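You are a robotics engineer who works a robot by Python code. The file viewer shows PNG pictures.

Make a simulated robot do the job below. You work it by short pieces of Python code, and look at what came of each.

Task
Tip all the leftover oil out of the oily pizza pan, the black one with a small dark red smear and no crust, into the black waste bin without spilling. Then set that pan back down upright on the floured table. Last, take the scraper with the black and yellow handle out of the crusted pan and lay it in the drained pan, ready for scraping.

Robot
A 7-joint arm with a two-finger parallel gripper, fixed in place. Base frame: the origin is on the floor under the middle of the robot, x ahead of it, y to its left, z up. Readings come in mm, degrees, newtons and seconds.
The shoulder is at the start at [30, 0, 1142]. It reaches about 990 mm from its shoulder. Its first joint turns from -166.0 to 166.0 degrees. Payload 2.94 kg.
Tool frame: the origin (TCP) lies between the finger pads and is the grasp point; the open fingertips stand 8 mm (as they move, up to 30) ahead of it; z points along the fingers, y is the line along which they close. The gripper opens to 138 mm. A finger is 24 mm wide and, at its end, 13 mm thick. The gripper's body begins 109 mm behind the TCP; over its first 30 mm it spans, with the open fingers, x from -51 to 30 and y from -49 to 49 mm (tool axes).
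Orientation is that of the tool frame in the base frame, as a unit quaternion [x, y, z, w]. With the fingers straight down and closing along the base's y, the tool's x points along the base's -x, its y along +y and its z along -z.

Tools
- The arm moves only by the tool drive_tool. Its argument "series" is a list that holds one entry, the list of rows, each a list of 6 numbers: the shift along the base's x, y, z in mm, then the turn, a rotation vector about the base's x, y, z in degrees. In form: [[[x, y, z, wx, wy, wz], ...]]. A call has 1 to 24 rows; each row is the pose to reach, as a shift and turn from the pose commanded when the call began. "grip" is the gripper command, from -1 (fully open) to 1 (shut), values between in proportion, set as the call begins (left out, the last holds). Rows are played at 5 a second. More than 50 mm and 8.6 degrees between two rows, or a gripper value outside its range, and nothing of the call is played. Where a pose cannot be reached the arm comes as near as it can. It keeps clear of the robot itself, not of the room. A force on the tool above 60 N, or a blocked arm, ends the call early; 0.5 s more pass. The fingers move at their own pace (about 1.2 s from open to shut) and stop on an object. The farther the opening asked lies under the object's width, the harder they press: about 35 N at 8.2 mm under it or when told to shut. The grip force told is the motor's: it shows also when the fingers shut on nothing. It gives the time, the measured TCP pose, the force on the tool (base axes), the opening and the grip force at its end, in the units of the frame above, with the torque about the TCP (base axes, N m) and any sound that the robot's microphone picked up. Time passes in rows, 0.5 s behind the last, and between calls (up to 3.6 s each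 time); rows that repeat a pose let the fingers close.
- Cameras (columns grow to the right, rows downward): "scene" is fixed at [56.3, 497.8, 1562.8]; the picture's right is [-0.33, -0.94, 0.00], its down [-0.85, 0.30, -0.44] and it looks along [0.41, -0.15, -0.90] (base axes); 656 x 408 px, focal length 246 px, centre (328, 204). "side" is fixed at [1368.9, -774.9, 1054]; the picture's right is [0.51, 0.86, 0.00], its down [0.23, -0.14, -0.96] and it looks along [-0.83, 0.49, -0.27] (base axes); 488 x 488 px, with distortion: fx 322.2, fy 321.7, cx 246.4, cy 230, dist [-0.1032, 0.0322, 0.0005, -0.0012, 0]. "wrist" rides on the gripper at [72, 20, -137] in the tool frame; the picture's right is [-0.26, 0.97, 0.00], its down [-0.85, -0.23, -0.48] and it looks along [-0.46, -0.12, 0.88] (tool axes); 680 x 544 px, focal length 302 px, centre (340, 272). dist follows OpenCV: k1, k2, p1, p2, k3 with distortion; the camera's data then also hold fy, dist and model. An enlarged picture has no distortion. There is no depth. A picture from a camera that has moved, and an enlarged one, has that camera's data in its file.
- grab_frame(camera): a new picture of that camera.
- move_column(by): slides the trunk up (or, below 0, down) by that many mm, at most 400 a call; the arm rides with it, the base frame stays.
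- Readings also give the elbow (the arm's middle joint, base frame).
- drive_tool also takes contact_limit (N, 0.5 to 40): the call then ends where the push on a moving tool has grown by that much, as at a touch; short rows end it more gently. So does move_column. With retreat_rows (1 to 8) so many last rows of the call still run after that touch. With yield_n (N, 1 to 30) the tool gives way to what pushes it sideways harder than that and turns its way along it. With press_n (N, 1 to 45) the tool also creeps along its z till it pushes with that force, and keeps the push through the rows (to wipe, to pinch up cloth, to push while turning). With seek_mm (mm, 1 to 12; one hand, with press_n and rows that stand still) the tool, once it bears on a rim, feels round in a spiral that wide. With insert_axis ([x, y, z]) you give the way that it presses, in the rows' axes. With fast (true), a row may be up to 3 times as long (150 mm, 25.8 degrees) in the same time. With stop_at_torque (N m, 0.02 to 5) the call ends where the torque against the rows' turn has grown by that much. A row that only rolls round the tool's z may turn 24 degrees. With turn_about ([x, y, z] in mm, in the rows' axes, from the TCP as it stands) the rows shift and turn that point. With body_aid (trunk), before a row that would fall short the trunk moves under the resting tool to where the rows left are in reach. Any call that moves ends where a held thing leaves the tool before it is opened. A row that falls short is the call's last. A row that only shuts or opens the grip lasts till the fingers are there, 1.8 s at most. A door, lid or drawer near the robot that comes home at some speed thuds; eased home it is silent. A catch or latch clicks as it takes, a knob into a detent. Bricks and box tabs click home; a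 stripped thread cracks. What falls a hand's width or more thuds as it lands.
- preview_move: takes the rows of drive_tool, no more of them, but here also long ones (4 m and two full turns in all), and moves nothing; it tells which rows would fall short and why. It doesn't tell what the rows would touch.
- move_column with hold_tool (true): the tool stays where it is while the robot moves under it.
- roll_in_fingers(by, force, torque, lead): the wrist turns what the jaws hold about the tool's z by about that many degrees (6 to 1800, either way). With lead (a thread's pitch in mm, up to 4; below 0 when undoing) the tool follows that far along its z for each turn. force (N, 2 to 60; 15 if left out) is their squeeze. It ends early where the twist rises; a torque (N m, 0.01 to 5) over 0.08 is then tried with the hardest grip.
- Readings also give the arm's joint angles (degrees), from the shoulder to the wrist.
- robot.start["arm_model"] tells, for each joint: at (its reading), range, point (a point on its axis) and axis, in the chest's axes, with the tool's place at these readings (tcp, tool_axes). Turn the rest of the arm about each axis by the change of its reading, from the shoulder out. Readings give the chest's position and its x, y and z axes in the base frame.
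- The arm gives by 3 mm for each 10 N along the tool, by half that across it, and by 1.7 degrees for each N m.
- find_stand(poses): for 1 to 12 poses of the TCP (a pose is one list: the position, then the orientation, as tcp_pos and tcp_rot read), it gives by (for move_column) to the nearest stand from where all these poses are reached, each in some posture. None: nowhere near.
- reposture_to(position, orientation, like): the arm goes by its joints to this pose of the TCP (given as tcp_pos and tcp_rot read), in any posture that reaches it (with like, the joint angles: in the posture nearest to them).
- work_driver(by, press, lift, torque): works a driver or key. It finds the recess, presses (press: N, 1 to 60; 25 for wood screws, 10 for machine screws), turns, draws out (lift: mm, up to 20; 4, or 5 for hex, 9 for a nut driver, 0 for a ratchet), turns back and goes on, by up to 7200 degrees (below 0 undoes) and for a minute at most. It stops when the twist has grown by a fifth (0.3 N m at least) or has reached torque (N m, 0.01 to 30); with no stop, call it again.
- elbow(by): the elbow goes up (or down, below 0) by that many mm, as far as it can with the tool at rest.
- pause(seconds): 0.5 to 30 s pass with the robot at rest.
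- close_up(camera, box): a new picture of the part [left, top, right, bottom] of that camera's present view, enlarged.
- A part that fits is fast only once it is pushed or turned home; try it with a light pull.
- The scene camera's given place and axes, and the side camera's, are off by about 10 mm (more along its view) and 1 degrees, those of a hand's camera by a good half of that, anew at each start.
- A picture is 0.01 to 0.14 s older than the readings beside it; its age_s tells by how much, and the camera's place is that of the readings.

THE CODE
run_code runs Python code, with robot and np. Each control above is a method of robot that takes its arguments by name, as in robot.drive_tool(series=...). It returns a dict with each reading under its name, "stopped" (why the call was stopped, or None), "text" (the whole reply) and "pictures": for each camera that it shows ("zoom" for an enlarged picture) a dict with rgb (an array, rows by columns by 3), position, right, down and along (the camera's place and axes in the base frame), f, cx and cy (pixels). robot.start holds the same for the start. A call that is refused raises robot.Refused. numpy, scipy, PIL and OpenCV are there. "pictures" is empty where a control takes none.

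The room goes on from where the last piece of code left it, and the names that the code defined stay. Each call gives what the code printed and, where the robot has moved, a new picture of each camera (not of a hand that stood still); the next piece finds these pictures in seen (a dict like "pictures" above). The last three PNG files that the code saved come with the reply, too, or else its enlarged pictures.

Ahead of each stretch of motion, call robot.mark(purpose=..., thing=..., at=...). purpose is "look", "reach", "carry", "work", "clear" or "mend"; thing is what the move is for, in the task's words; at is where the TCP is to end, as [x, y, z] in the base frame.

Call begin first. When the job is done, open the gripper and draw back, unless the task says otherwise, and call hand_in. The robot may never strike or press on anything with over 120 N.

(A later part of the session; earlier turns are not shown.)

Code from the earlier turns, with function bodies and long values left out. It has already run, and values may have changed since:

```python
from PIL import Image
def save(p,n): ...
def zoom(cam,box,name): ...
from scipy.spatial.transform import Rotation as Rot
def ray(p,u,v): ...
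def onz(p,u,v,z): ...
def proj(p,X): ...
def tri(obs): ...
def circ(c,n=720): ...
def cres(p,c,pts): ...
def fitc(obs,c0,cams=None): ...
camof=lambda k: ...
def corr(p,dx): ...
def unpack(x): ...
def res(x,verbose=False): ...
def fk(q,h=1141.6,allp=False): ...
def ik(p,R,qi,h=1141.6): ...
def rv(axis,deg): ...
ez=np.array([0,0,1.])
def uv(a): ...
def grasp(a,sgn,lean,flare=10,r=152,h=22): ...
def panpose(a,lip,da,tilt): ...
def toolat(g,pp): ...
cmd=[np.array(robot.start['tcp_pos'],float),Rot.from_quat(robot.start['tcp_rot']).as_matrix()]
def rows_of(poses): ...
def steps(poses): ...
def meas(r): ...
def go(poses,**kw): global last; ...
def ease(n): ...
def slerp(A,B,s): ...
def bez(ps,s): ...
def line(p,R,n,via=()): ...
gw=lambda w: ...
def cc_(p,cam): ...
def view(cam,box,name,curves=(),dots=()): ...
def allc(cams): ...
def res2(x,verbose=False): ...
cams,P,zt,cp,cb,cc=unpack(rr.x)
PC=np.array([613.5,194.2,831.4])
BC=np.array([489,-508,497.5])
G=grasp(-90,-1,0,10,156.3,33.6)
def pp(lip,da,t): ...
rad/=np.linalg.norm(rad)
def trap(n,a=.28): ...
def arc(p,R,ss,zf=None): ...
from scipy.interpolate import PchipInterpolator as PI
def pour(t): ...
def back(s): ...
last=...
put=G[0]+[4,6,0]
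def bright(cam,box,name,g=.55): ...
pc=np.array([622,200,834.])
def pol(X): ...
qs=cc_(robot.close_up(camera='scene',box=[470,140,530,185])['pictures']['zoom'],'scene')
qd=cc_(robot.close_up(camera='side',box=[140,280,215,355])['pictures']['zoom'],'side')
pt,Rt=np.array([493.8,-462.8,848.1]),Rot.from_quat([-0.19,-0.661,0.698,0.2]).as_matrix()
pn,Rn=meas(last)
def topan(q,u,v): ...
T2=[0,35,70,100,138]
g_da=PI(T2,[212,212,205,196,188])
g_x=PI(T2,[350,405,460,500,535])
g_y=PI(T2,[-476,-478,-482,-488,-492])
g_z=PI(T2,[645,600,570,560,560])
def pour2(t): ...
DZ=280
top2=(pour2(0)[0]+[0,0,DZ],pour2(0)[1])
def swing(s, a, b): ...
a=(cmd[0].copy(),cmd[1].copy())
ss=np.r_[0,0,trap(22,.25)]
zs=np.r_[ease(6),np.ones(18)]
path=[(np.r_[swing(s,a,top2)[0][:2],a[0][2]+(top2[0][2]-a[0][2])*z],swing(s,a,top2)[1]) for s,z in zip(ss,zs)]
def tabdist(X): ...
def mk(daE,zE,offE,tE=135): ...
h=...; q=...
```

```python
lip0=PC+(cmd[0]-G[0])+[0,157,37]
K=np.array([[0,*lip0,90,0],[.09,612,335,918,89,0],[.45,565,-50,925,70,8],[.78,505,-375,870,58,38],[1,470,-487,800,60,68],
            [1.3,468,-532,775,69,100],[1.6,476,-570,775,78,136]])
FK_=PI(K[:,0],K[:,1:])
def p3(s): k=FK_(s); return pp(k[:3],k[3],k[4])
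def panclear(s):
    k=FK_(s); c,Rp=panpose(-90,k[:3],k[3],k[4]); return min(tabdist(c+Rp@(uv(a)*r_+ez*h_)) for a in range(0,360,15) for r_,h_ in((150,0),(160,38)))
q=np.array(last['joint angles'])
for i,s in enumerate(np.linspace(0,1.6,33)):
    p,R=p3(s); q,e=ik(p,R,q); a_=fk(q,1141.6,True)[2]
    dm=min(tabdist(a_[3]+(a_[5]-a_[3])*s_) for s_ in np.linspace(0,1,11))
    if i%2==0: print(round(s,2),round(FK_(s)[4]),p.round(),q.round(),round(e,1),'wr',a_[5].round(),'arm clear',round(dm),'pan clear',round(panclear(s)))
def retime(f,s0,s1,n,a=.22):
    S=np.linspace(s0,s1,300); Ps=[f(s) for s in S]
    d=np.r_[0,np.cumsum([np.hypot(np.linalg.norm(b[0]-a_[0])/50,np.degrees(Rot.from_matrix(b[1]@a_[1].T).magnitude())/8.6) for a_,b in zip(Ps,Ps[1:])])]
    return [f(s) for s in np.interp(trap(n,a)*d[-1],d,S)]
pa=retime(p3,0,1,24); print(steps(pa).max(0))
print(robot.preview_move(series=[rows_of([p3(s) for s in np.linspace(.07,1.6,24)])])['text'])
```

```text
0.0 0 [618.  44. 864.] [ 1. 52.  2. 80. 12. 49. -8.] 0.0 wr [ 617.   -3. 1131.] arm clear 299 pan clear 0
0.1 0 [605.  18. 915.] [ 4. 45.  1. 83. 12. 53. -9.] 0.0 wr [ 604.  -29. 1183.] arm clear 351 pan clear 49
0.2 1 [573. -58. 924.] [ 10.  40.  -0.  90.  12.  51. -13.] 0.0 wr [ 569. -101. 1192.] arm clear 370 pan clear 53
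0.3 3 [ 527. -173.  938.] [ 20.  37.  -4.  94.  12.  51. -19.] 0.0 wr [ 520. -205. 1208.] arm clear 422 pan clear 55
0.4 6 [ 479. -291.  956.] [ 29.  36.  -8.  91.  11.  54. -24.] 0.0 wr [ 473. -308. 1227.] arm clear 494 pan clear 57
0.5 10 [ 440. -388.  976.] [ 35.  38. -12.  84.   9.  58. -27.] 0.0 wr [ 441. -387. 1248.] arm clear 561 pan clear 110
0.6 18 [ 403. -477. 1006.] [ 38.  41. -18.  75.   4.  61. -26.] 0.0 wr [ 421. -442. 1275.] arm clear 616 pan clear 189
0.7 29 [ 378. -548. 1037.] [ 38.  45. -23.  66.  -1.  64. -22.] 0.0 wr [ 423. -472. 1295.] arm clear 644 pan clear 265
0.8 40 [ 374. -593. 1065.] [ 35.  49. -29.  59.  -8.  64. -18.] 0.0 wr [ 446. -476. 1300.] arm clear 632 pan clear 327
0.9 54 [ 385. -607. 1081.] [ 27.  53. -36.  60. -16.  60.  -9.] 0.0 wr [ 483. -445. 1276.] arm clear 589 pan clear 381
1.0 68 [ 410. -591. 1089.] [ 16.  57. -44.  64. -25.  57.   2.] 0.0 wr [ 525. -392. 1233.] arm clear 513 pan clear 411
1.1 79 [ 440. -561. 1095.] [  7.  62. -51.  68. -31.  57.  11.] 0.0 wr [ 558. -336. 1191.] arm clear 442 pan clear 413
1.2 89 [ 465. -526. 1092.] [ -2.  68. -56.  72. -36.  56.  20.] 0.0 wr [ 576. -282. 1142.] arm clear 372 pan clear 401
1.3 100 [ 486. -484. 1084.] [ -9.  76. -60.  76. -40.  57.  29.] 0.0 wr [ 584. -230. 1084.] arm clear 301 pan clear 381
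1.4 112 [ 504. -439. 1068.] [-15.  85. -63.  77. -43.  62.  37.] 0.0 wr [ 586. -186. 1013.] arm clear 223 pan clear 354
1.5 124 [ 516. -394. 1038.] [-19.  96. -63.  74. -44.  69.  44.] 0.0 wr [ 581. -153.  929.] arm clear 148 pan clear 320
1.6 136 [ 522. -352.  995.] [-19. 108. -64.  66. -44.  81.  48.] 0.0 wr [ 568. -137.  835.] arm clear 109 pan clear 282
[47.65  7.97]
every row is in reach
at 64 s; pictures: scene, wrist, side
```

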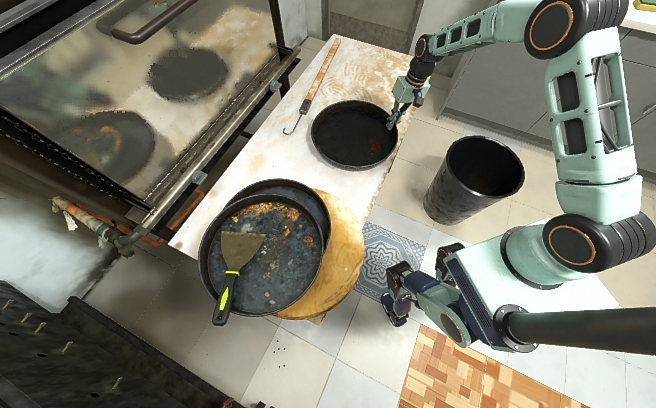

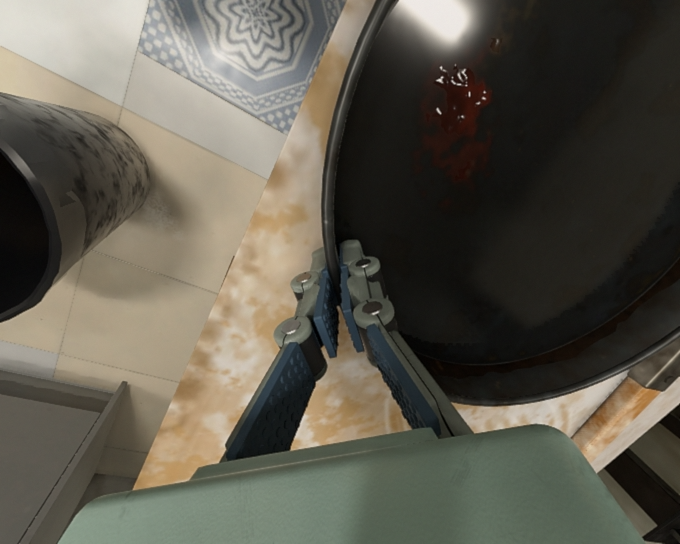

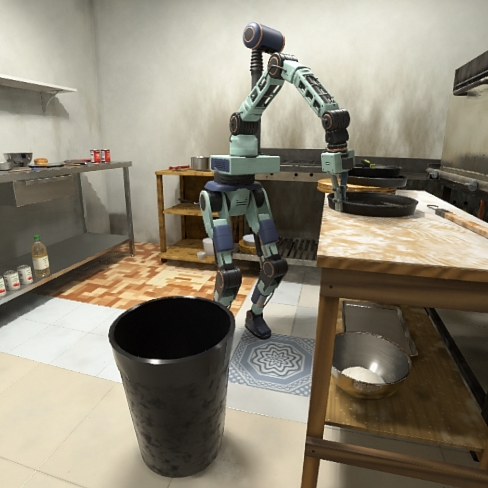

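```python
pa=retime(p3,0,.96,24); print(steps(pa).max(0))
robot.mark(purpose='mend',thing='oily pizza pan',at=list(map(float,p3(1.57)[0])))
r=go(pa)
bright('side',[100,150,230,280],'d8',.7)
if not r['stopped'] and r['gripper_width']<6 and np.linalg.norm(meas(r)[0]-cmd[0])<6:
    pb=retime(p3,.96,1.57,18,.3); print(steps(pb).max(0)); pv=robot.preview_move(series=[rows_of(pb)])['text']; print(pv)
    if pv.startswith('every row'): r=go(pb)
bright('side',[110,170,330,360],'d9',.8)
bright('scene',[450,70,600,200],'s9',.7)
```

```text
[46.05  7.33]
t: 69.9
tcp_pos: [397.1, -600.1, 1084.1]
tcp_rot: [0.236, 0.865, -0.427, -0.118]
ft_force: [0.0, -0.7, -6.3]
wrist_torque: [-0.22, 0.15, -0.01]
gripper_width: 4.2
grasp_force: 33.2
joint angles: [21.8, 54.4, -38.8, 63.2, -24.1, 58.1, -1.8]
elbow: [310.5, -134.4, 1327.3]
joints allow a turn about the tool's z of: [210.0, -180.0]
trunk travel left (down, up): [-362.0, 91.0]
chest position: [0.9, 0.0, 1141.7]
chest axes: [[1.0, 0.0, -0.0004], [0.0, 1.0, 0.0007], [0.0004, -0.0007, 1.0]]
err [-1.05  0.54 -1.46] [ 0.27  0.01 -0.06]
[22.19  5.15]
every row is in reach
t: 74.8
tcp_pos: [521.8, -362.9, 1007.1]
tcp_rot: [-0.056, -0.486, 0.867, 0.1]
ft_force: [-0.2, 0.1, -5.5]
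wrist_torque: [0.71, -0.19, -0.02]
gripper_width: 4.2
grasp_force: 33.9
joint angles: [-18.1, 101.6, -59.6, 68.5, -48.3, 79.1, 49.1]
elbow: [372.1, 77.6, 1055.0]
joints allow a turn about the tool's z of: [130.0, -230.0]
trunk travel left (down, up): [-362.0, 91.0]
chest position: [0.6, -0.7, 1141.4]
chest axes: [[1.0, 0.0, -0.0005], [0.0, 1.0, 0.0005], [0.0005, -0.0005, 1.0]]
err [ 0.64  0.85 -2.21] [ 0.75 -0.17 -0.26]
at 76 s; pictures: scene, wrist, side, d8.png, d9.png, s9.png
```

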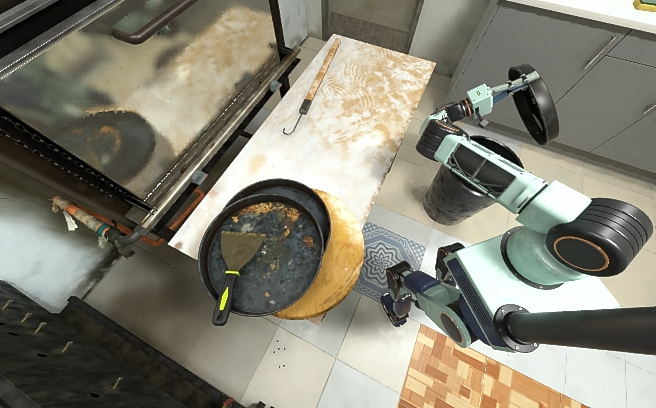

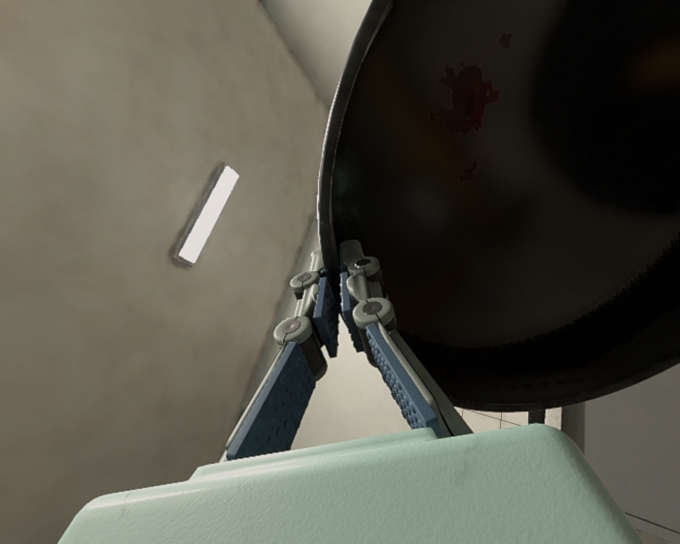

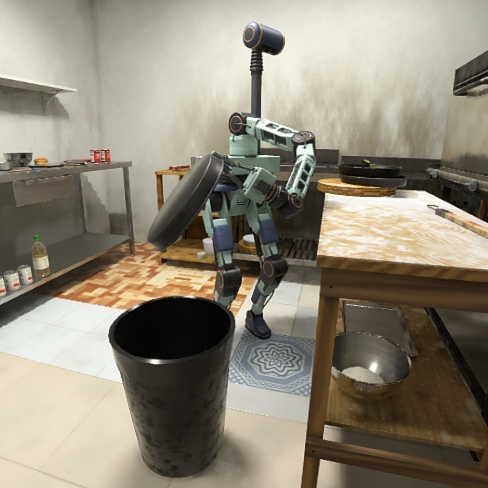

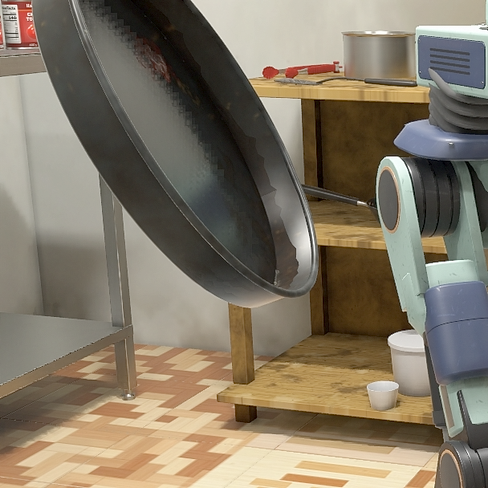

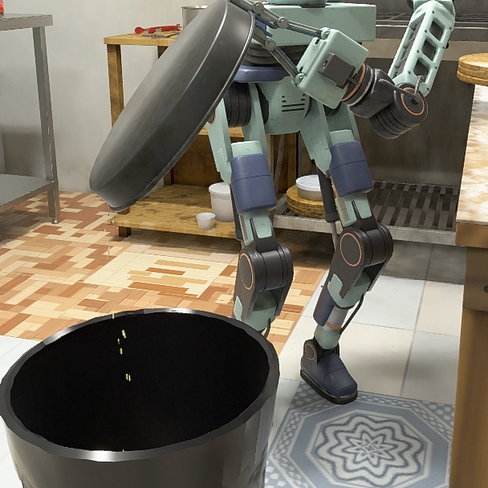

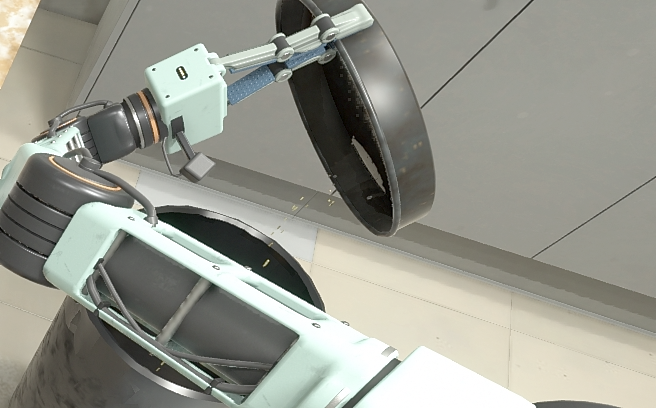

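```python
robot.mark(purpose='work',thing='oily pizza pan',at=list(map(float,cmd[0])))
ims=[]
for i in range(4):
    r=robot.pause(seconds=1.5); last=r
    ims.append(np.asarray(robot.close_up(camera='side',box=[120,230,200,355])['pictures']['zoom']['rgb'])[:,130:360])
Image.fromarray(np.hstack(ims).astype(np.uint8)).save('seq.png')
bright('scene',[515,105,570,150],'s9',.6)
```

```text
at 83 s; pictures: scene, wrist, side, seq.png, s9.png
```

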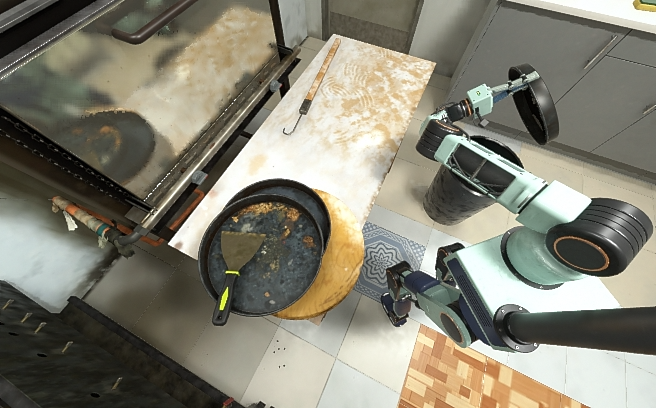

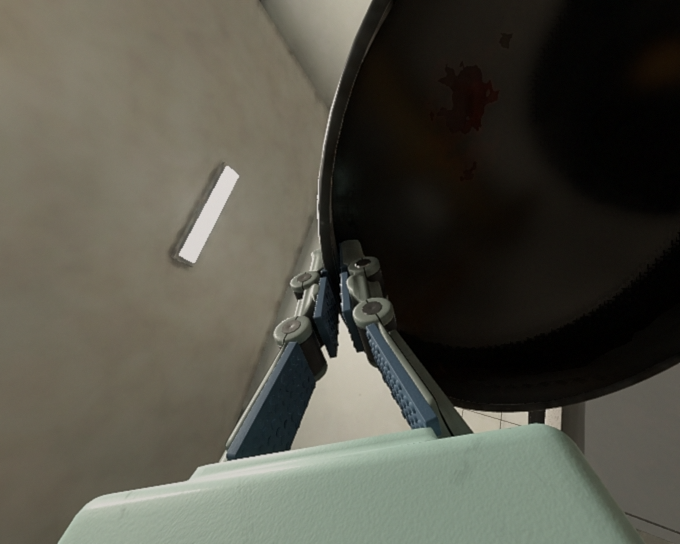

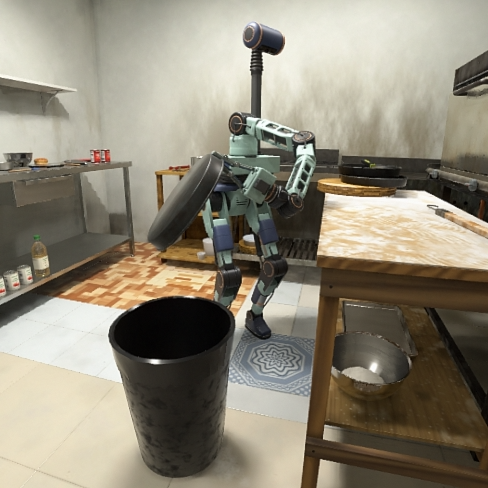

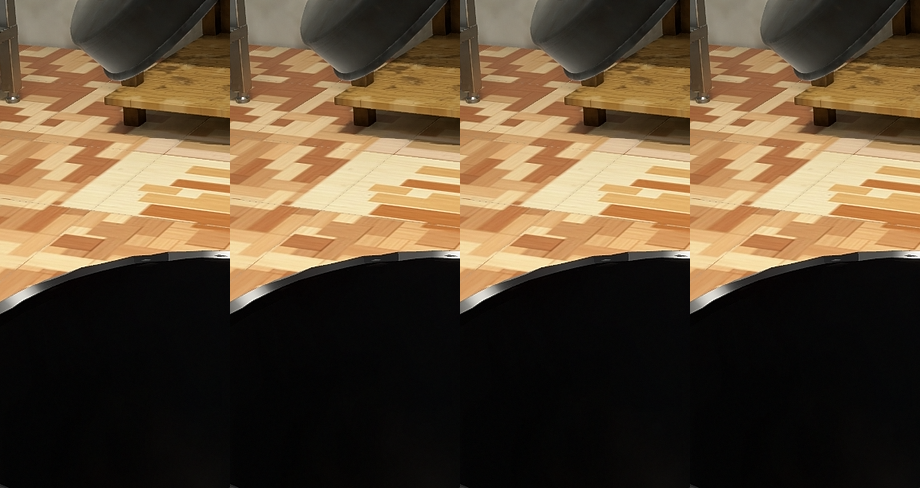

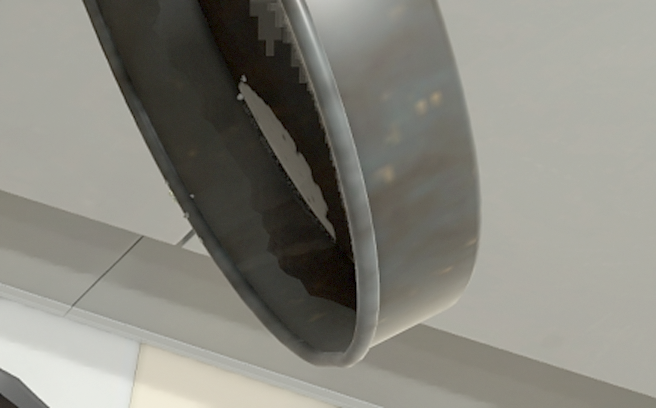

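```python
robot.mark(purpose='carry',thing='oily pizza pan',at=list(map(float,put)))
pb=retime(p3,1.57,.85,15,.3); print(steps(pb).max(0))
r=go(pb)
bright('side',[120,160,230,260],'d8',.7)
K2=K.copy(); K2[0,3]+=14; K2[1,1:4]=[612,325,918]; FK2=PI(K2[:,0],K2[:,1:])
def p4(s): k=FK2(s); return pp(k[:3],k[3],k[4])
if not r['stopped'] and r['gripper_width']<6:
    pa=retime(p4,.85,0,23); print(steps(pa).max(0),pa[-1][0])
    r=go(pa)
    if not r['stopped']: r=go(line(put+[0,0,-2],G[1],6),contact_limit=5)
bright('scene',[305,95,405,175],'s8',.6)
bright('side',[320,180,425,225],'d7',.7)
```

```text
[31.39  7.68]
t: 86.7
tcp_pos: [377.5, -604.7, 1071.9]
tcp_rot: [0.26, 0.911, -0.308, -0.087]
ft_force: [-0.5, -0.9, -6.5]
wrist_torque: [-0.41, 0.29, 0.02]
gripper_width: 4.2
grasp_force: 33.3
joint angles: [32.9, 50.5, -28.8, 59.2, -15.2, 62.3, -12.0]
elbow: [270.5, -175.4, 1345.9]
joints allow a turn about the tool's z of: [210.0, -170.0]
trunk travel left (down, up): [-362.0, 91.0]
chest position: [0.5, -0.8, 1141.4]
chest axes: [[1.0, 0.0, -0.0004], [0.0, 1.0, 0.0006], [0.0004, -0.0006, 1.0]]
err [-0.05 -1.1  -2.76] [-0.38  0.12 -0.1 ]
[42.43  5.35] [617.5  43.9 877.5]
t: 91.9
tcp_pos: [617.4, 44.5, 877.2]
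tcp_rot: [-0.002, 0.996, 0.087, 0.0]
ft_force: [0.3, 0.3, -6.0]
wrist_torque: [-0.93, 0.02, 0.05]
gripper_width: 4.8
grasp_force: 33.4
joint angles: [3.3, 50.4, 4.7, 80.3, 8.4, 49.7, -5.9]
elbow: [330.7, -15.6, 1346.0]
joints allow a turn about the tool's z of: [210.0, -200.0]
trunk travel left (down, up): [-362.0, 91.0]
chest position: [1.5, 0.8, 1141.5]
chest axes: [[1.0, 0.0, -0.0006], [0.0, 1.0, -0.0002], [0.0006, 0.0002, 1.0]]
err [-0.1  0.6 -0.3] [-0.02 -0.02  0.23]
t: 93.3
tcp_pos: [616.5, 44.0, 864.5]
tcp_rot: [-0.001, 0.996, 0.087, 0.002]
ft_force: [-1.7, 0.5, -1.3]
wrist_torque: [-0.91, -0.07, 0.03]
gripper_width: 4.8
grasp_force: 34.1
joint angles: [3.3, 51.5, 4.7, 80.5, 8.5, 48.2, -6.2]
elbow: [333.1, -15.1, 1339.4]
joints allow a turn about the tool's z of: [210.0, -200.0]
trunk travel left (down, up): [-362.0, 91.0]
chest position: [1.1, 0.7, 1141.6]
chest axes: [[1.0, 0.0, -0.0001], [0.0, 1.0, -0.0002], [0.0001, 0.0002, 1.0]]
err [-1.   0.1  1.5] [-0.02 -0.24  0.09]
at 93 s; pictures: scene, wrist, side, d8.png, s8.png, d7.png
```

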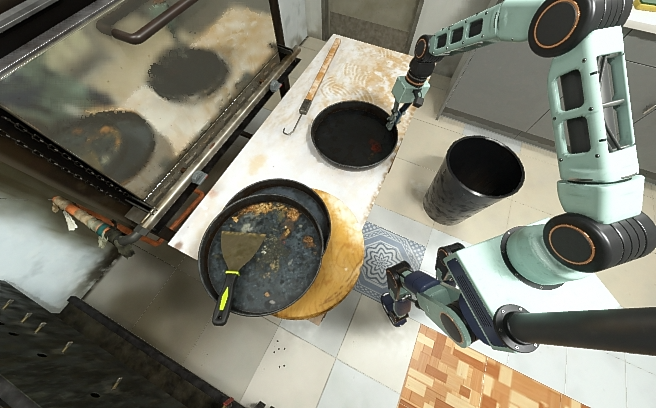

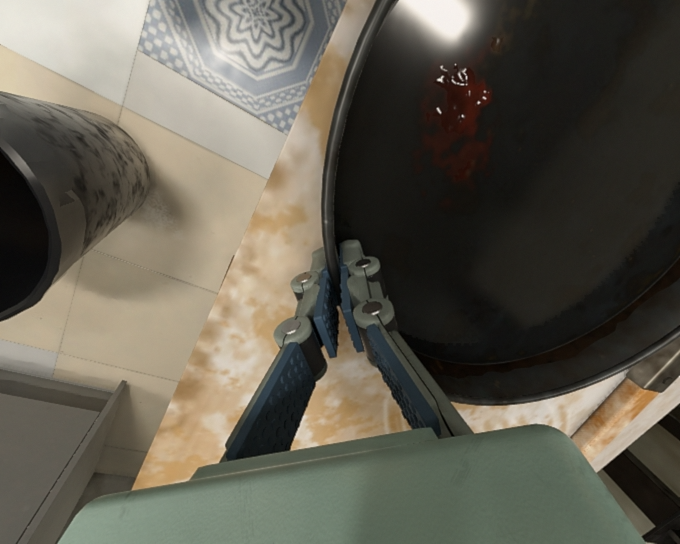

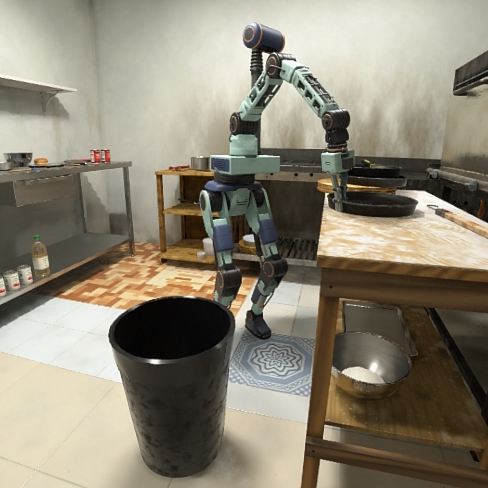

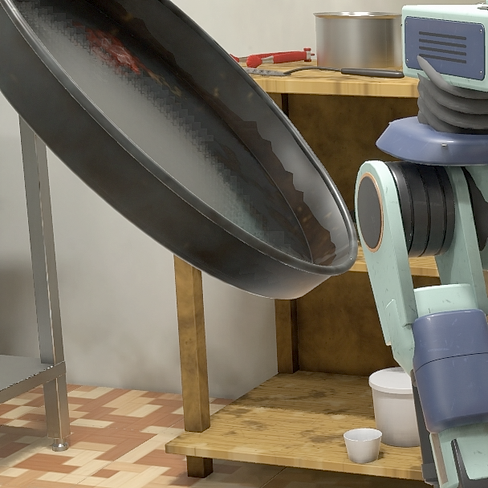

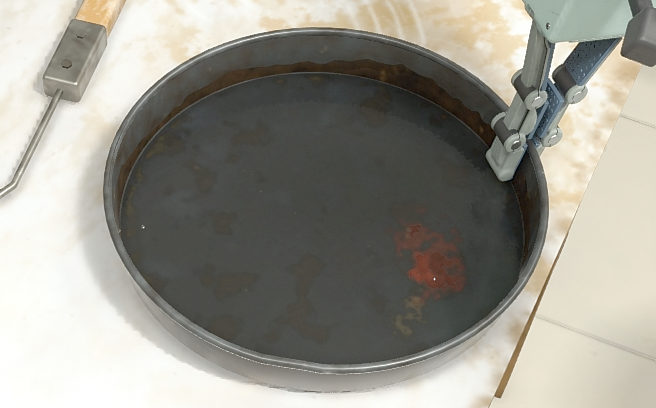

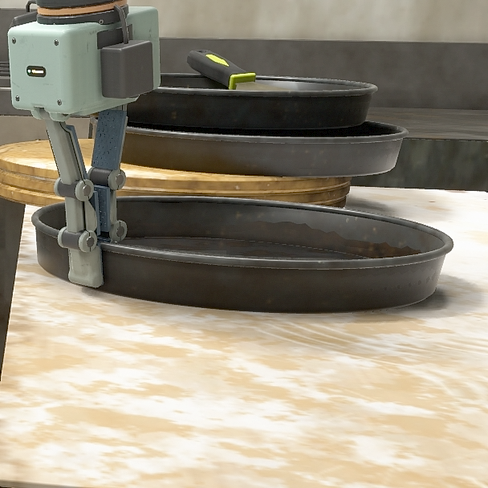

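```python
qs=view('scene',[195,260,255,330],'s10'); qd=bright('side',[355,153,383,175],'d10',.7); qb=view('scene',[195,222,285,330],'s11')
```

```text
at 93 s; pictures: s10.png, d10.png, s11.png
```

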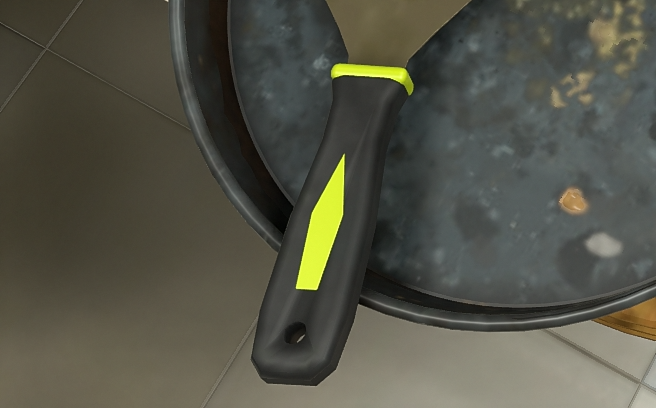

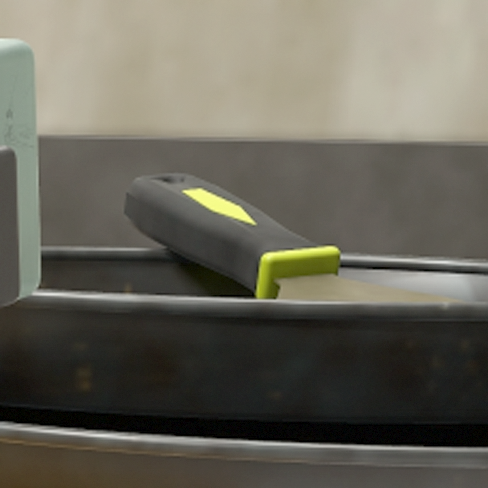

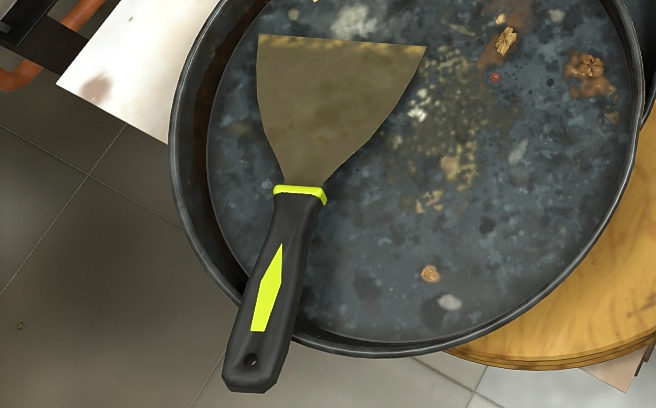

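```python
F={}
for n,a,b in[('dtip',(345,153),(256,224)),('dback',(307,289),(192,190)),('hole',(295,333),(171,179)),('colR',(404,70),(264,254)),('colL',(335,66),(336,248))]:
    F[n],e=tri([(qs,*a),(qd,*b)]); print(n,F[n],e)
zf=cc[2]-35
bl,br=onz(qb,258,34,zf+1),onz(qb,426,46,zf+1); tipc=(bl+br)/2; print(cc,bl,br,tipc,np.linalg.norm(bl-br))
col=(F['colR']+F['colL'])/2; print('col',col,np.linalg.norm(F['colR']-F['colL']))
end=onz(qs,290,384,972); print('end',end,np.linalg.norm(end-tipc))
ax=F['hole']-col; print('az',np.degrees(np.arctan2(ax[1],ax[0])),'slope',np.degrees(np.arcsin(ax[2]/np.linalg.norm(ax))))
ax=col-[0,0,10]-tipc; print('az',np.degrees(np.arctan2(ax[1],ax[0])),'slope',np.degrees(np.arcsin(ax[2]/np.linalg.norm(ax))),np.linalg.norm(ax))
for a,b,z in[((327,125),(393,135),950),((300,195),(381,205),956),((275,265),(362,280),963),((253,350),(337,366),971)]:
    A_,B_=onz(qs,*a,z+5),onz(qs,*b,z-5); print(A_,B_,np.linalg.norm((A_-B_)[:2]),np.linalg.norm((A_-cc[:3])[:2]),np.linalg.norm((B_-cc[:3])[:2]))
```

```text
dtip [206.86 692.63 964.94] [array([0.7, 0.5]), array([ 0.9, -0.2])]
dback [159.74 711.16 974.83] [array([0.1, 0.2]), array([0.1, 0.1])]
hole [145.19 716.19 978.34] [array([0.6, 0.5]), array([ 0.7, -0.1])]
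colR [233.64 666.43 956.13] [array([2. , 1.4]), array([ 2.7, -0.8])]
colL [244.38 692.96 958.46] [array([1.3, 1. ]), array([ 1.8, -0.5])]
[276.46 600.21 951.73 159.53] [372.83 702.13 917.73] [322.49 586.83 917.73] [347.66 644.48 917.73] 125.80504292833913
col [239.01 679.7  957.3 ] 28.720765306669165
end [129.61 723.12 972.  ] 238.06687875607813
az 158.74788543384895 slope 11.80499987985686
az 162.0399951875822 slope 14.512495016483294 117.97786446896558
[223.16 701.48 955.  ] [212.75 679.43 945.  ] 24.384786960890544 114.43458692921378 101.6598298589393
[197.97 713.84 961.  ] [185.62 686.97 951.  ] 29.57143367466051 138.10148724787322 125.61255535149485
[173.7  724.23 968.  ] [158.91 696.53 958.  ] 31.39529607458035 161.05834612012694 151.9734394854263
[145.13 733.02 976.  ] [130.65 707.74 966.  ] 29.135228425153468 186.77548166499034 181.17024610745145
at 93 s; pictures: none, as the robot has not moved
```

```python
AZ=158.5
def scrR(az,pitch,roll):
    x=uv(az); z=-ez; y=np.cross(z,x); R=np.stack([x,y,z],1)
    R=rv(np.cross(x,ez),pitch)@R
    return R@rv([1,0,0],roll)
hdir=uv(AZ)*np.cos(np.radians(12.5))+ez*np.sin(np.radians(12.5)); hn=np.cross(np.cross(hdir,ez),hdir); hn/=np.linalg.norm(hn)
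gc=F['dtip']-hdir*7-hn*10
RS=scrR(AZ,10,-6); print(gc,RS)
GS=gc-RS[:,2]*(28-8.5); preS=GS-RS[:,2]*48
print(GS,preS,ik(GS,RS,np.array([-70,60,0,40,0,70,60.])),ik(preS,RS,np.array([-70,60,0,40,0,70,60.])))
c0,Rc=cmd[0].copy(),cmd[1].copy(); upv=-Rc[:,2]
KP=np.array([[0,*c0],[.08,*(c0+upv*55)],[.2,590,120,990],[.55,440,410,1050],[.88,255,645,1048],[1,*preS]]); FP=PI(KP[:,0],KP[:,1:])
def p5(s): return FP(s),slerp(Rc,RS,float(np.clip((s-.08)/.87,0,1)))
path=[(c0,Rc)]+retime(p5,0,1,23,.2); print(steps(path).max(0)); print(np.array([p for p,_ in path]).round())
pv=robot.preview_move(series=[rows_of(path[1:]+[(GS,RS)])])['text']; print(pv)
```

```text
[211.2  690.92 953.67] [[-0.92  0.38 -0.12]
 [ 0.36  0.92  0.16]
 [ 0.17  0.1  -0.98]]
[213.59 687.79 972.76] [ 219.46  680.08 1019.78] (array([-71.44,  61.16,  -0.06,  41.94,  10.28,  70.59,  90.55]), np.float64(0.0028959992696696393)) (array([-70.73,  58.14,   0.02,  40.11,  10.02,  75.49,  90.78]), np.float64(0.003341695051556912))
[44.22  1.7 ]
[[ 618.   44.  863.]
 [ 618.   41.  870.]
 [ 618.   35.  891.]
 [ 617.   36.  924.]
 [ 609.   61.  955.]
 [ 598.   97.  979.]
 [ 584.  135.  996.]
 [ 568.  174. 1009.]
 [ 550.  212. 1020.]
 [ 531.  251. 1030.]
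 [ 511.  289. 1038.]
 [ 490.  328. 1044.]
 [ 467.  365. 1048.]
 [ 444.  403. 1050.]
 [ 420.  440. 1050.]
 [ 395.  476. 1050.]
 [ 368.  511. 1050.]
 [ 341.  546. 1050.]
 [ 312.  580. 1049.]
 [ 284.  613. 1049.]
 [ 257.  643. 1048.]
 [ 236.  665. 1039.]
 [ 224.  677. 1025.]
 [ 219.  680. 1020.]]
every row is in reach
at 93 s; pictures: scene, wrist, side
```

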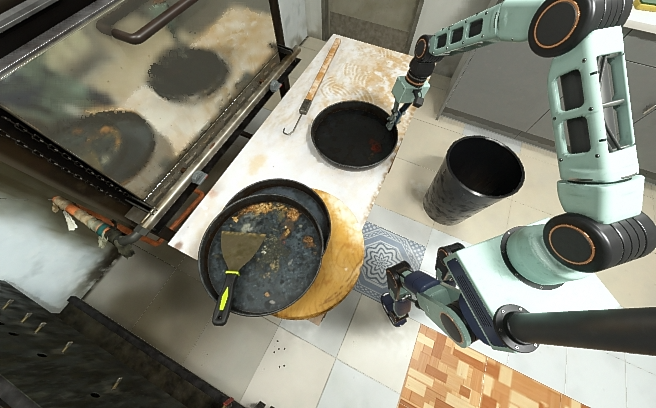

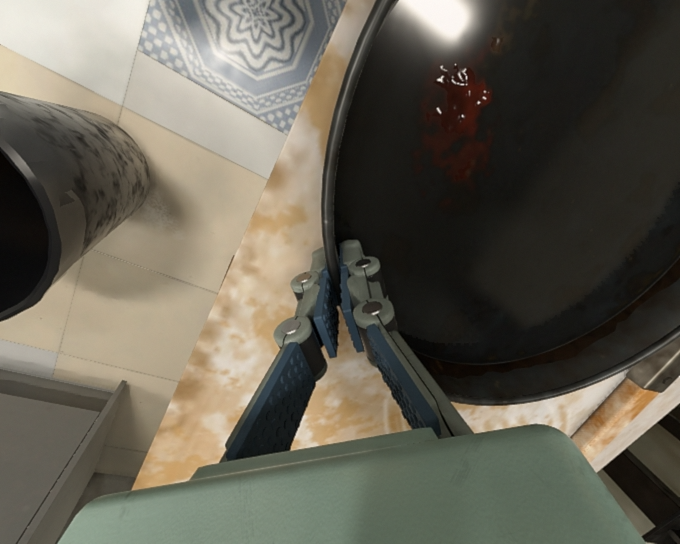

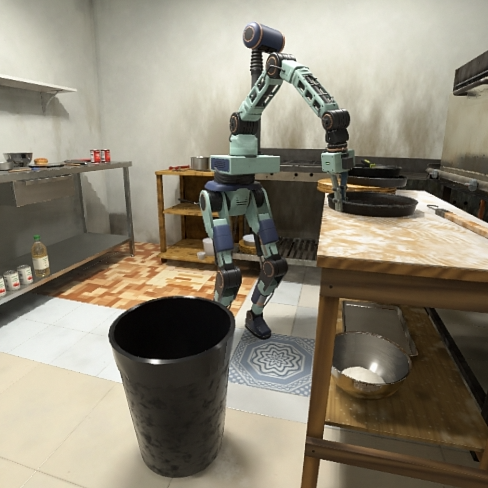

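```python
robot.mark(purpose='clear',thing='oily pizza pan',at=list(map(float,c0+upv*3)))
r=go([(c0,Rc),(c0+upv*3,Rc)],grip=gw(24))
if r['gripper_width']>18:
    path=retime(p5,.005,1,22,.2); print(steps(path).max(0))
    robot.mark(purpose='reach',thing='scraper with the black and yellow handle',at=list(map(float,GS)))
    r=go(path,grip=gw(46))
    marks=[F[k] for k in F]+[bl,br]
    pads=[GS+RS@[x,y,28] for x in(-12,12) for y in(-23,23)]
    qw=view('wrist',[170,40,520,400],'w12',[circ(cc,120)],marks+pads)
    view('side',[345,125,400,180],'d12',dots=marks)
    view('scene',[170,200,290,330],'s12',dots=marks+pads)
```

```text
t: 95.4
tcp_pos: [616.4, 43.8, 864.7]
tcp_rot: [-0.001, 0.996, 0.088, 0.002]
ft_force: [-0.2, 0.2, 0.5]
wrist_torque: [0.0, 0.01, 0.03]
gripper_width: 24.1
grasp_force: 0.0
joint angles: [3.4, 51.4, 4.8, 80.6, 8.5, 48.2, -6.3]
elbow: [333.1, -15.1, 1339.4]
joints allow a turn about the tool's z of: [210.0, -200.0]
trunk travel left (down, up): [-362.0, 91.0]
chest position: [1.1, 0.6, 1141.5]
chest axes: [[1.0, 0.0, -0.0001], [0.0, 1.0, 0.0], [0.0001, 0.0, 1.0]]
err [-1.1   0.42 -1.25] [ 0.1  -0.24  0.09]
[46.03  1.8 ]
t: 100.3
tcp_pos: [219.4, 681.7, 1017.2]
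tcp_rot: [0.187, 0.977, 0.067, -0.075]
ft_force: [-0.9, -0.4, -0.3]
wrist_torque: [-0.02, -0.01, 0.0]
gripper_width: 46.1
grasp_force: 0.1
joint angles: [-69.0, 58.6, 5.5, 39.8, 4.9, 75.2, 92.3]
elbow: [144.5, 305.9, 1299.7]
joints allow a turn about the tool's z of: [90.0, -280.0]
trunk travel left (down, up): [-362.0, 91.0]
chest position: [-0.4, 1.0, 1141.6]
chest axes: [[1.0, 0.0, 0.0001], [0.0, 1.0, 0.0001], [-0.0001, -0.0001, 1.0]]
err [-0.06  1.62 -2.58] [-0.05 -0.11  0.35]
at 100 s; pictures: scene, wrist, side, w12.png, d12.png, s12.png
```

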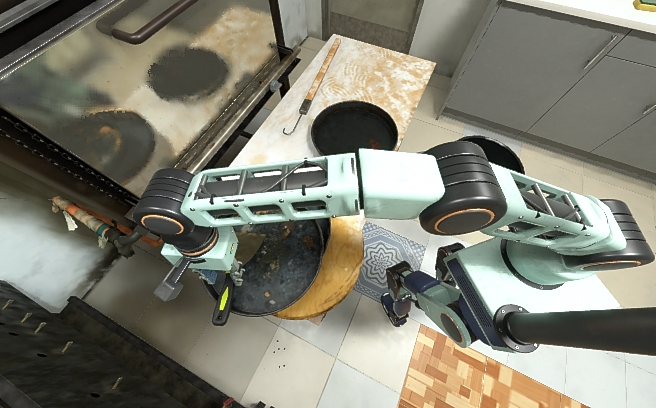

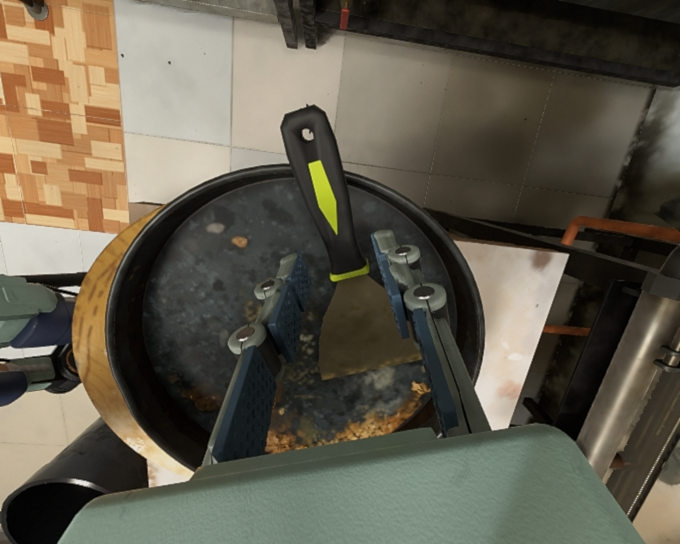

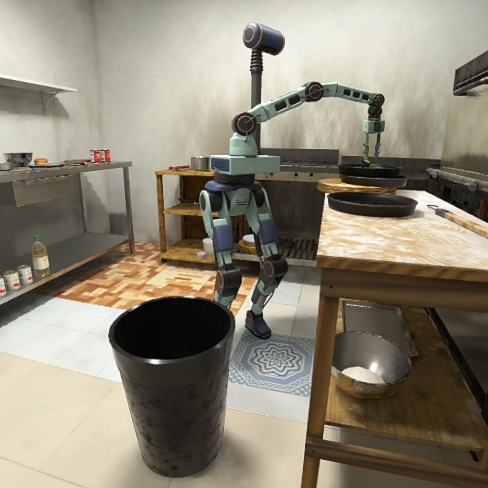

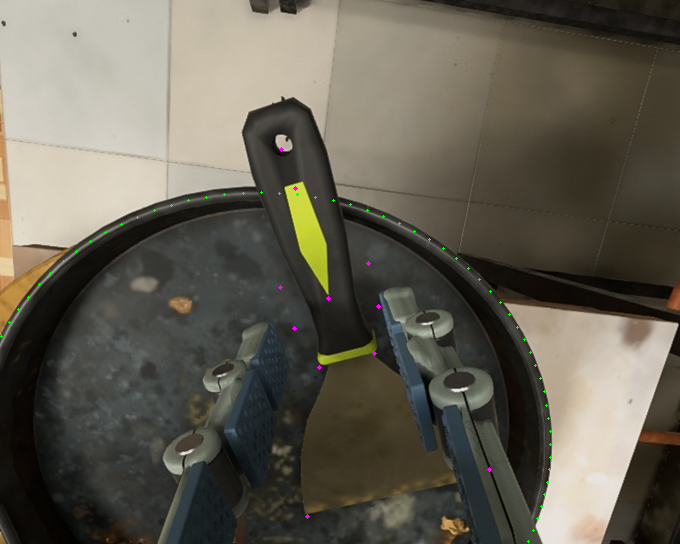

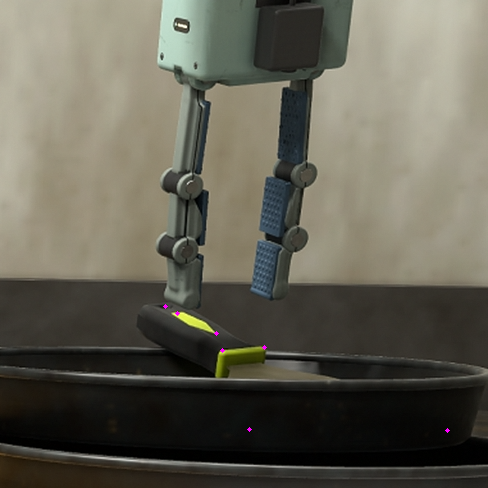

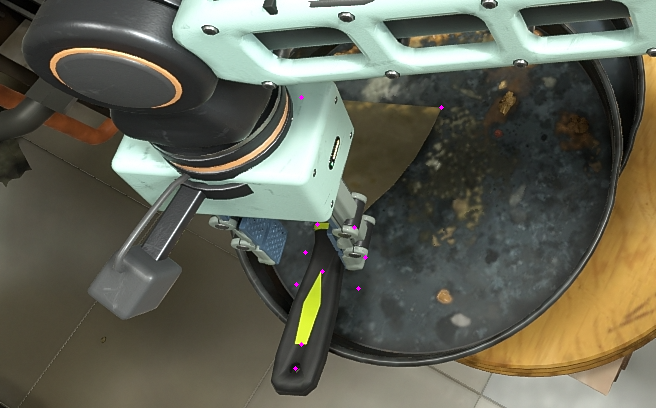

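```python
tg=GS+[-1.5,-.5,1.5]
robot.mark(purpose='reach',thing='scraper with the black and yellow handle',at=list(map(float,tg)))
r=go(line(tg,RS,5))
if not r['stopped'] and np.linalg.norm(r['ft_force'])<3:
    r=go([tuple(cmd)],grip=gw(17))
view('wrist',[170,20,520,400],'w13',[circ(cc,120)],marks)
view('side',[335,135,410,195],'d13',[circ(cc,120)],marks)
```

```text
t: 101.7
tcp_pos: [212.0, 686.7, 972.8]
tcp_rot: [0.186, 0.977, 0.067, -0.076]
ft_force: [-0.2, 0.1, 0.8]
wrist_torque: [-0.01, 0.05, 0.01]
gripper_width: 46.1
grasp_force: 0.2
joint angles: [-69.5, 60.8, 5.5, 42.9, 5.0, 69.9, 92.2]
elbow: [143.6, 309.3, 1288.9]
joints allow a turn about the tool's z of: [90.0, -280.0]
trunk travel left (down, up): [-362.0, 91.0]
chest position: [-0.3, 1.1, 1141.6]
chest axes: [[1.0, 0.0, 0.0], [0.0, 1.0, -0.0002], [0.0, 0.0002, 1.0]]
err [-0.09 -0.59 -1.46] [-0.01 -0.    0.47]
t: 102.4
tcp_pos: [212.2, 686.3, 972.5]
tcp_rot: [0.19, 0.976, 0.068, -0.075]
ft_force: [1.1, 0.1, 0.8]
mean force: [-0.04, -0.01, 0.2]
wrist_torque: [0.02, 0.0, 0.0]
gripper_width: 31.5
grasp_force: 34.5
joint angles: [-69.5, 60.5, 5.5, 43.4, 5.0, 69.6, 92.4]
elbow: [143.1, 311.3, 1290.5]
joints allow a turn about the tool's z of: [90.0, -280.0]
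trunk travel left (down, up): [-362.0, 91.0]
chest position: [-0.3, 0.9, 1141.6]
chest axes: [[1.0, 0.0, 0.0], [0.0, 1.0, 0.0001], [0.0, -0.0001, 1.0]]
err [ 0.11 -0.99 -1.76] [ 0.05 -0.1  -0.02]
at 102 s; pictures: scene, wrist, side, w13.png, d13.png
```

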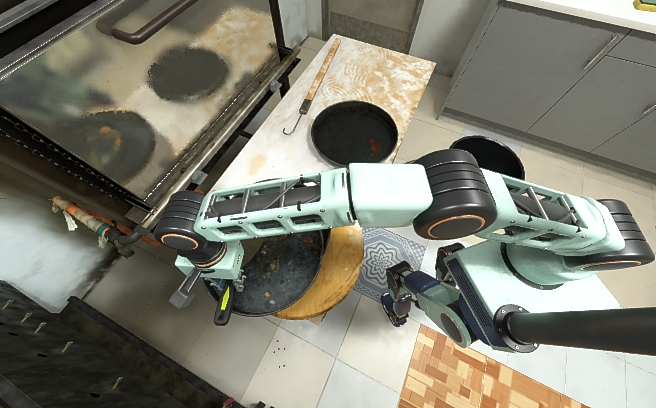

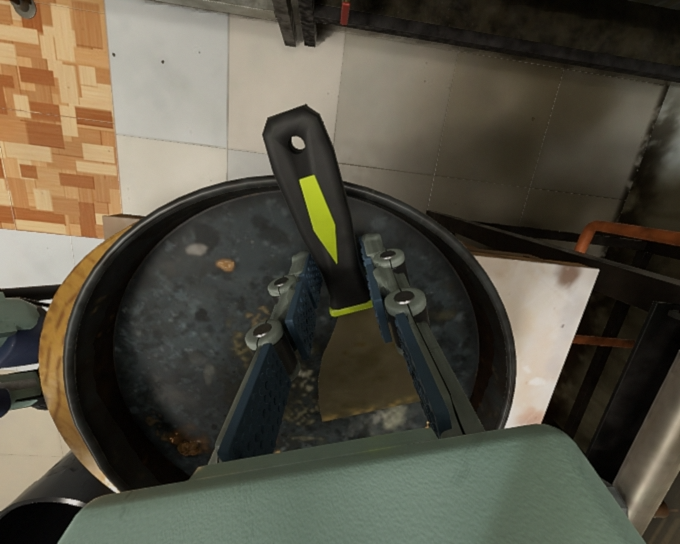

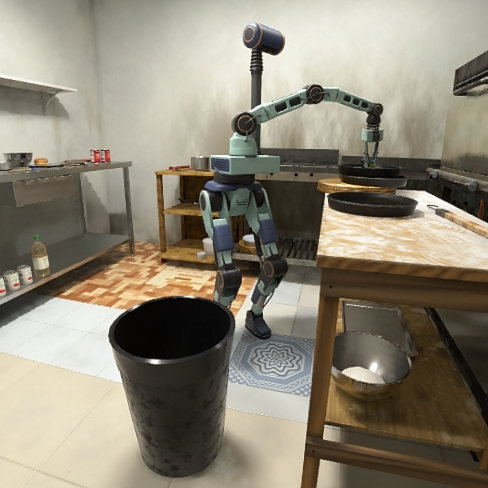

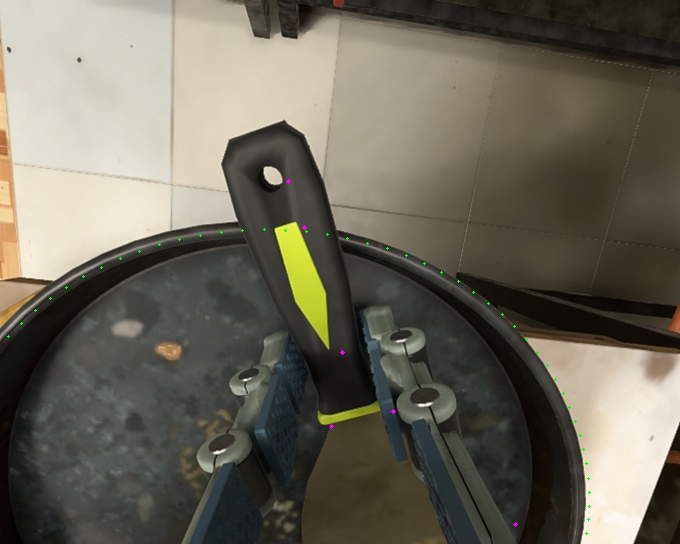

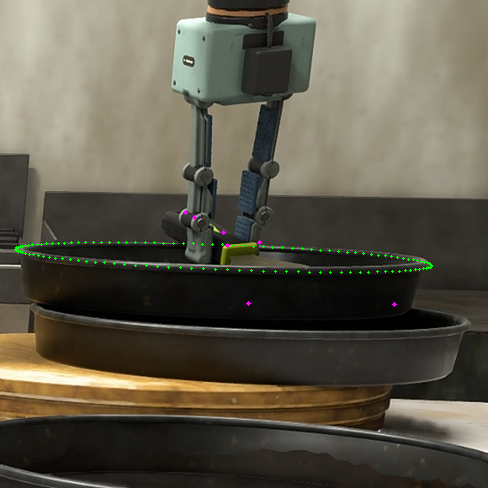

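```python
c0,Rc=cmd[0].copy(),cmd[1].copy()
RP=scrR(AZ,1,0); PL=np.array([620,200,864.])+uv(AZ)*34
KP=np.array([[0,*c0],[.12,*(c0+[6,-8,62])],[.3,300,595,1058],[.62,480,375,1035],[.85,572,235,965],[1,*(PL+[0,0,42])]]); FP=PI(KP[:,0],KP[:,1:])
def p6(s): return FP(s),slerp(Rc,RP,float(np.clip((s-.12)/.7,0,1)))
path=retime(p6,0,1,21,.25); print(steps(path).max(0)); pv=robot.preview_move(series=[rows_of(path)])['text']; print(pv)
if pv.startswith('every row'):
    robot.mark(purpose='carry',thing='scraper with the black and yellow handle',at=list(map(float,PL)))
    r=go(path)
    rim=circ([620,200,868.9,160.1],120)
    qw=view('wrist',[170,60,520,440],'w14',[rim])
    qd=bright('side',[325,170,420,220],'d14',.8)
    qs=view('scene',[300,90,410,180],'s14',[rim])
```

```text
[41.89  0.89]
every row is in reach
t: 107.0
tcp_pos: [586.9, 209.6, 907.0]
tcp_rot: [0.187, 0.982, 0.001, -0.009]
ft_force: [0.4, -0.6, -1.4]
wrist_torque: [0.01, 0.03, -0.01]
gripper_width: 31.5
grasp_force: 34.7
joint angles: [-21.3, 48.9, -1.6, 76.5, 2.3, 55.2, 40.4]
elbow: [304.8, 106.5, 1352.4]
joints allow a turn about the tool's z of: [160.0, -240.0]
trunk travel left (down, up): [-362.0, 91.0]
chest position: [-0.2, 1.0, 1141.6]
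chest axes: [[1.0, 0.0, -0.0001], [0.0, 1.0, 0.0], [0.0001, 0.0, 1.0]]
err [-1.47 -2.86  1.  ] [-0.06  0.06 -0.06]
at 107 s; pictures: scene, wrist, side, w14.png, d14.png, s14.png
```

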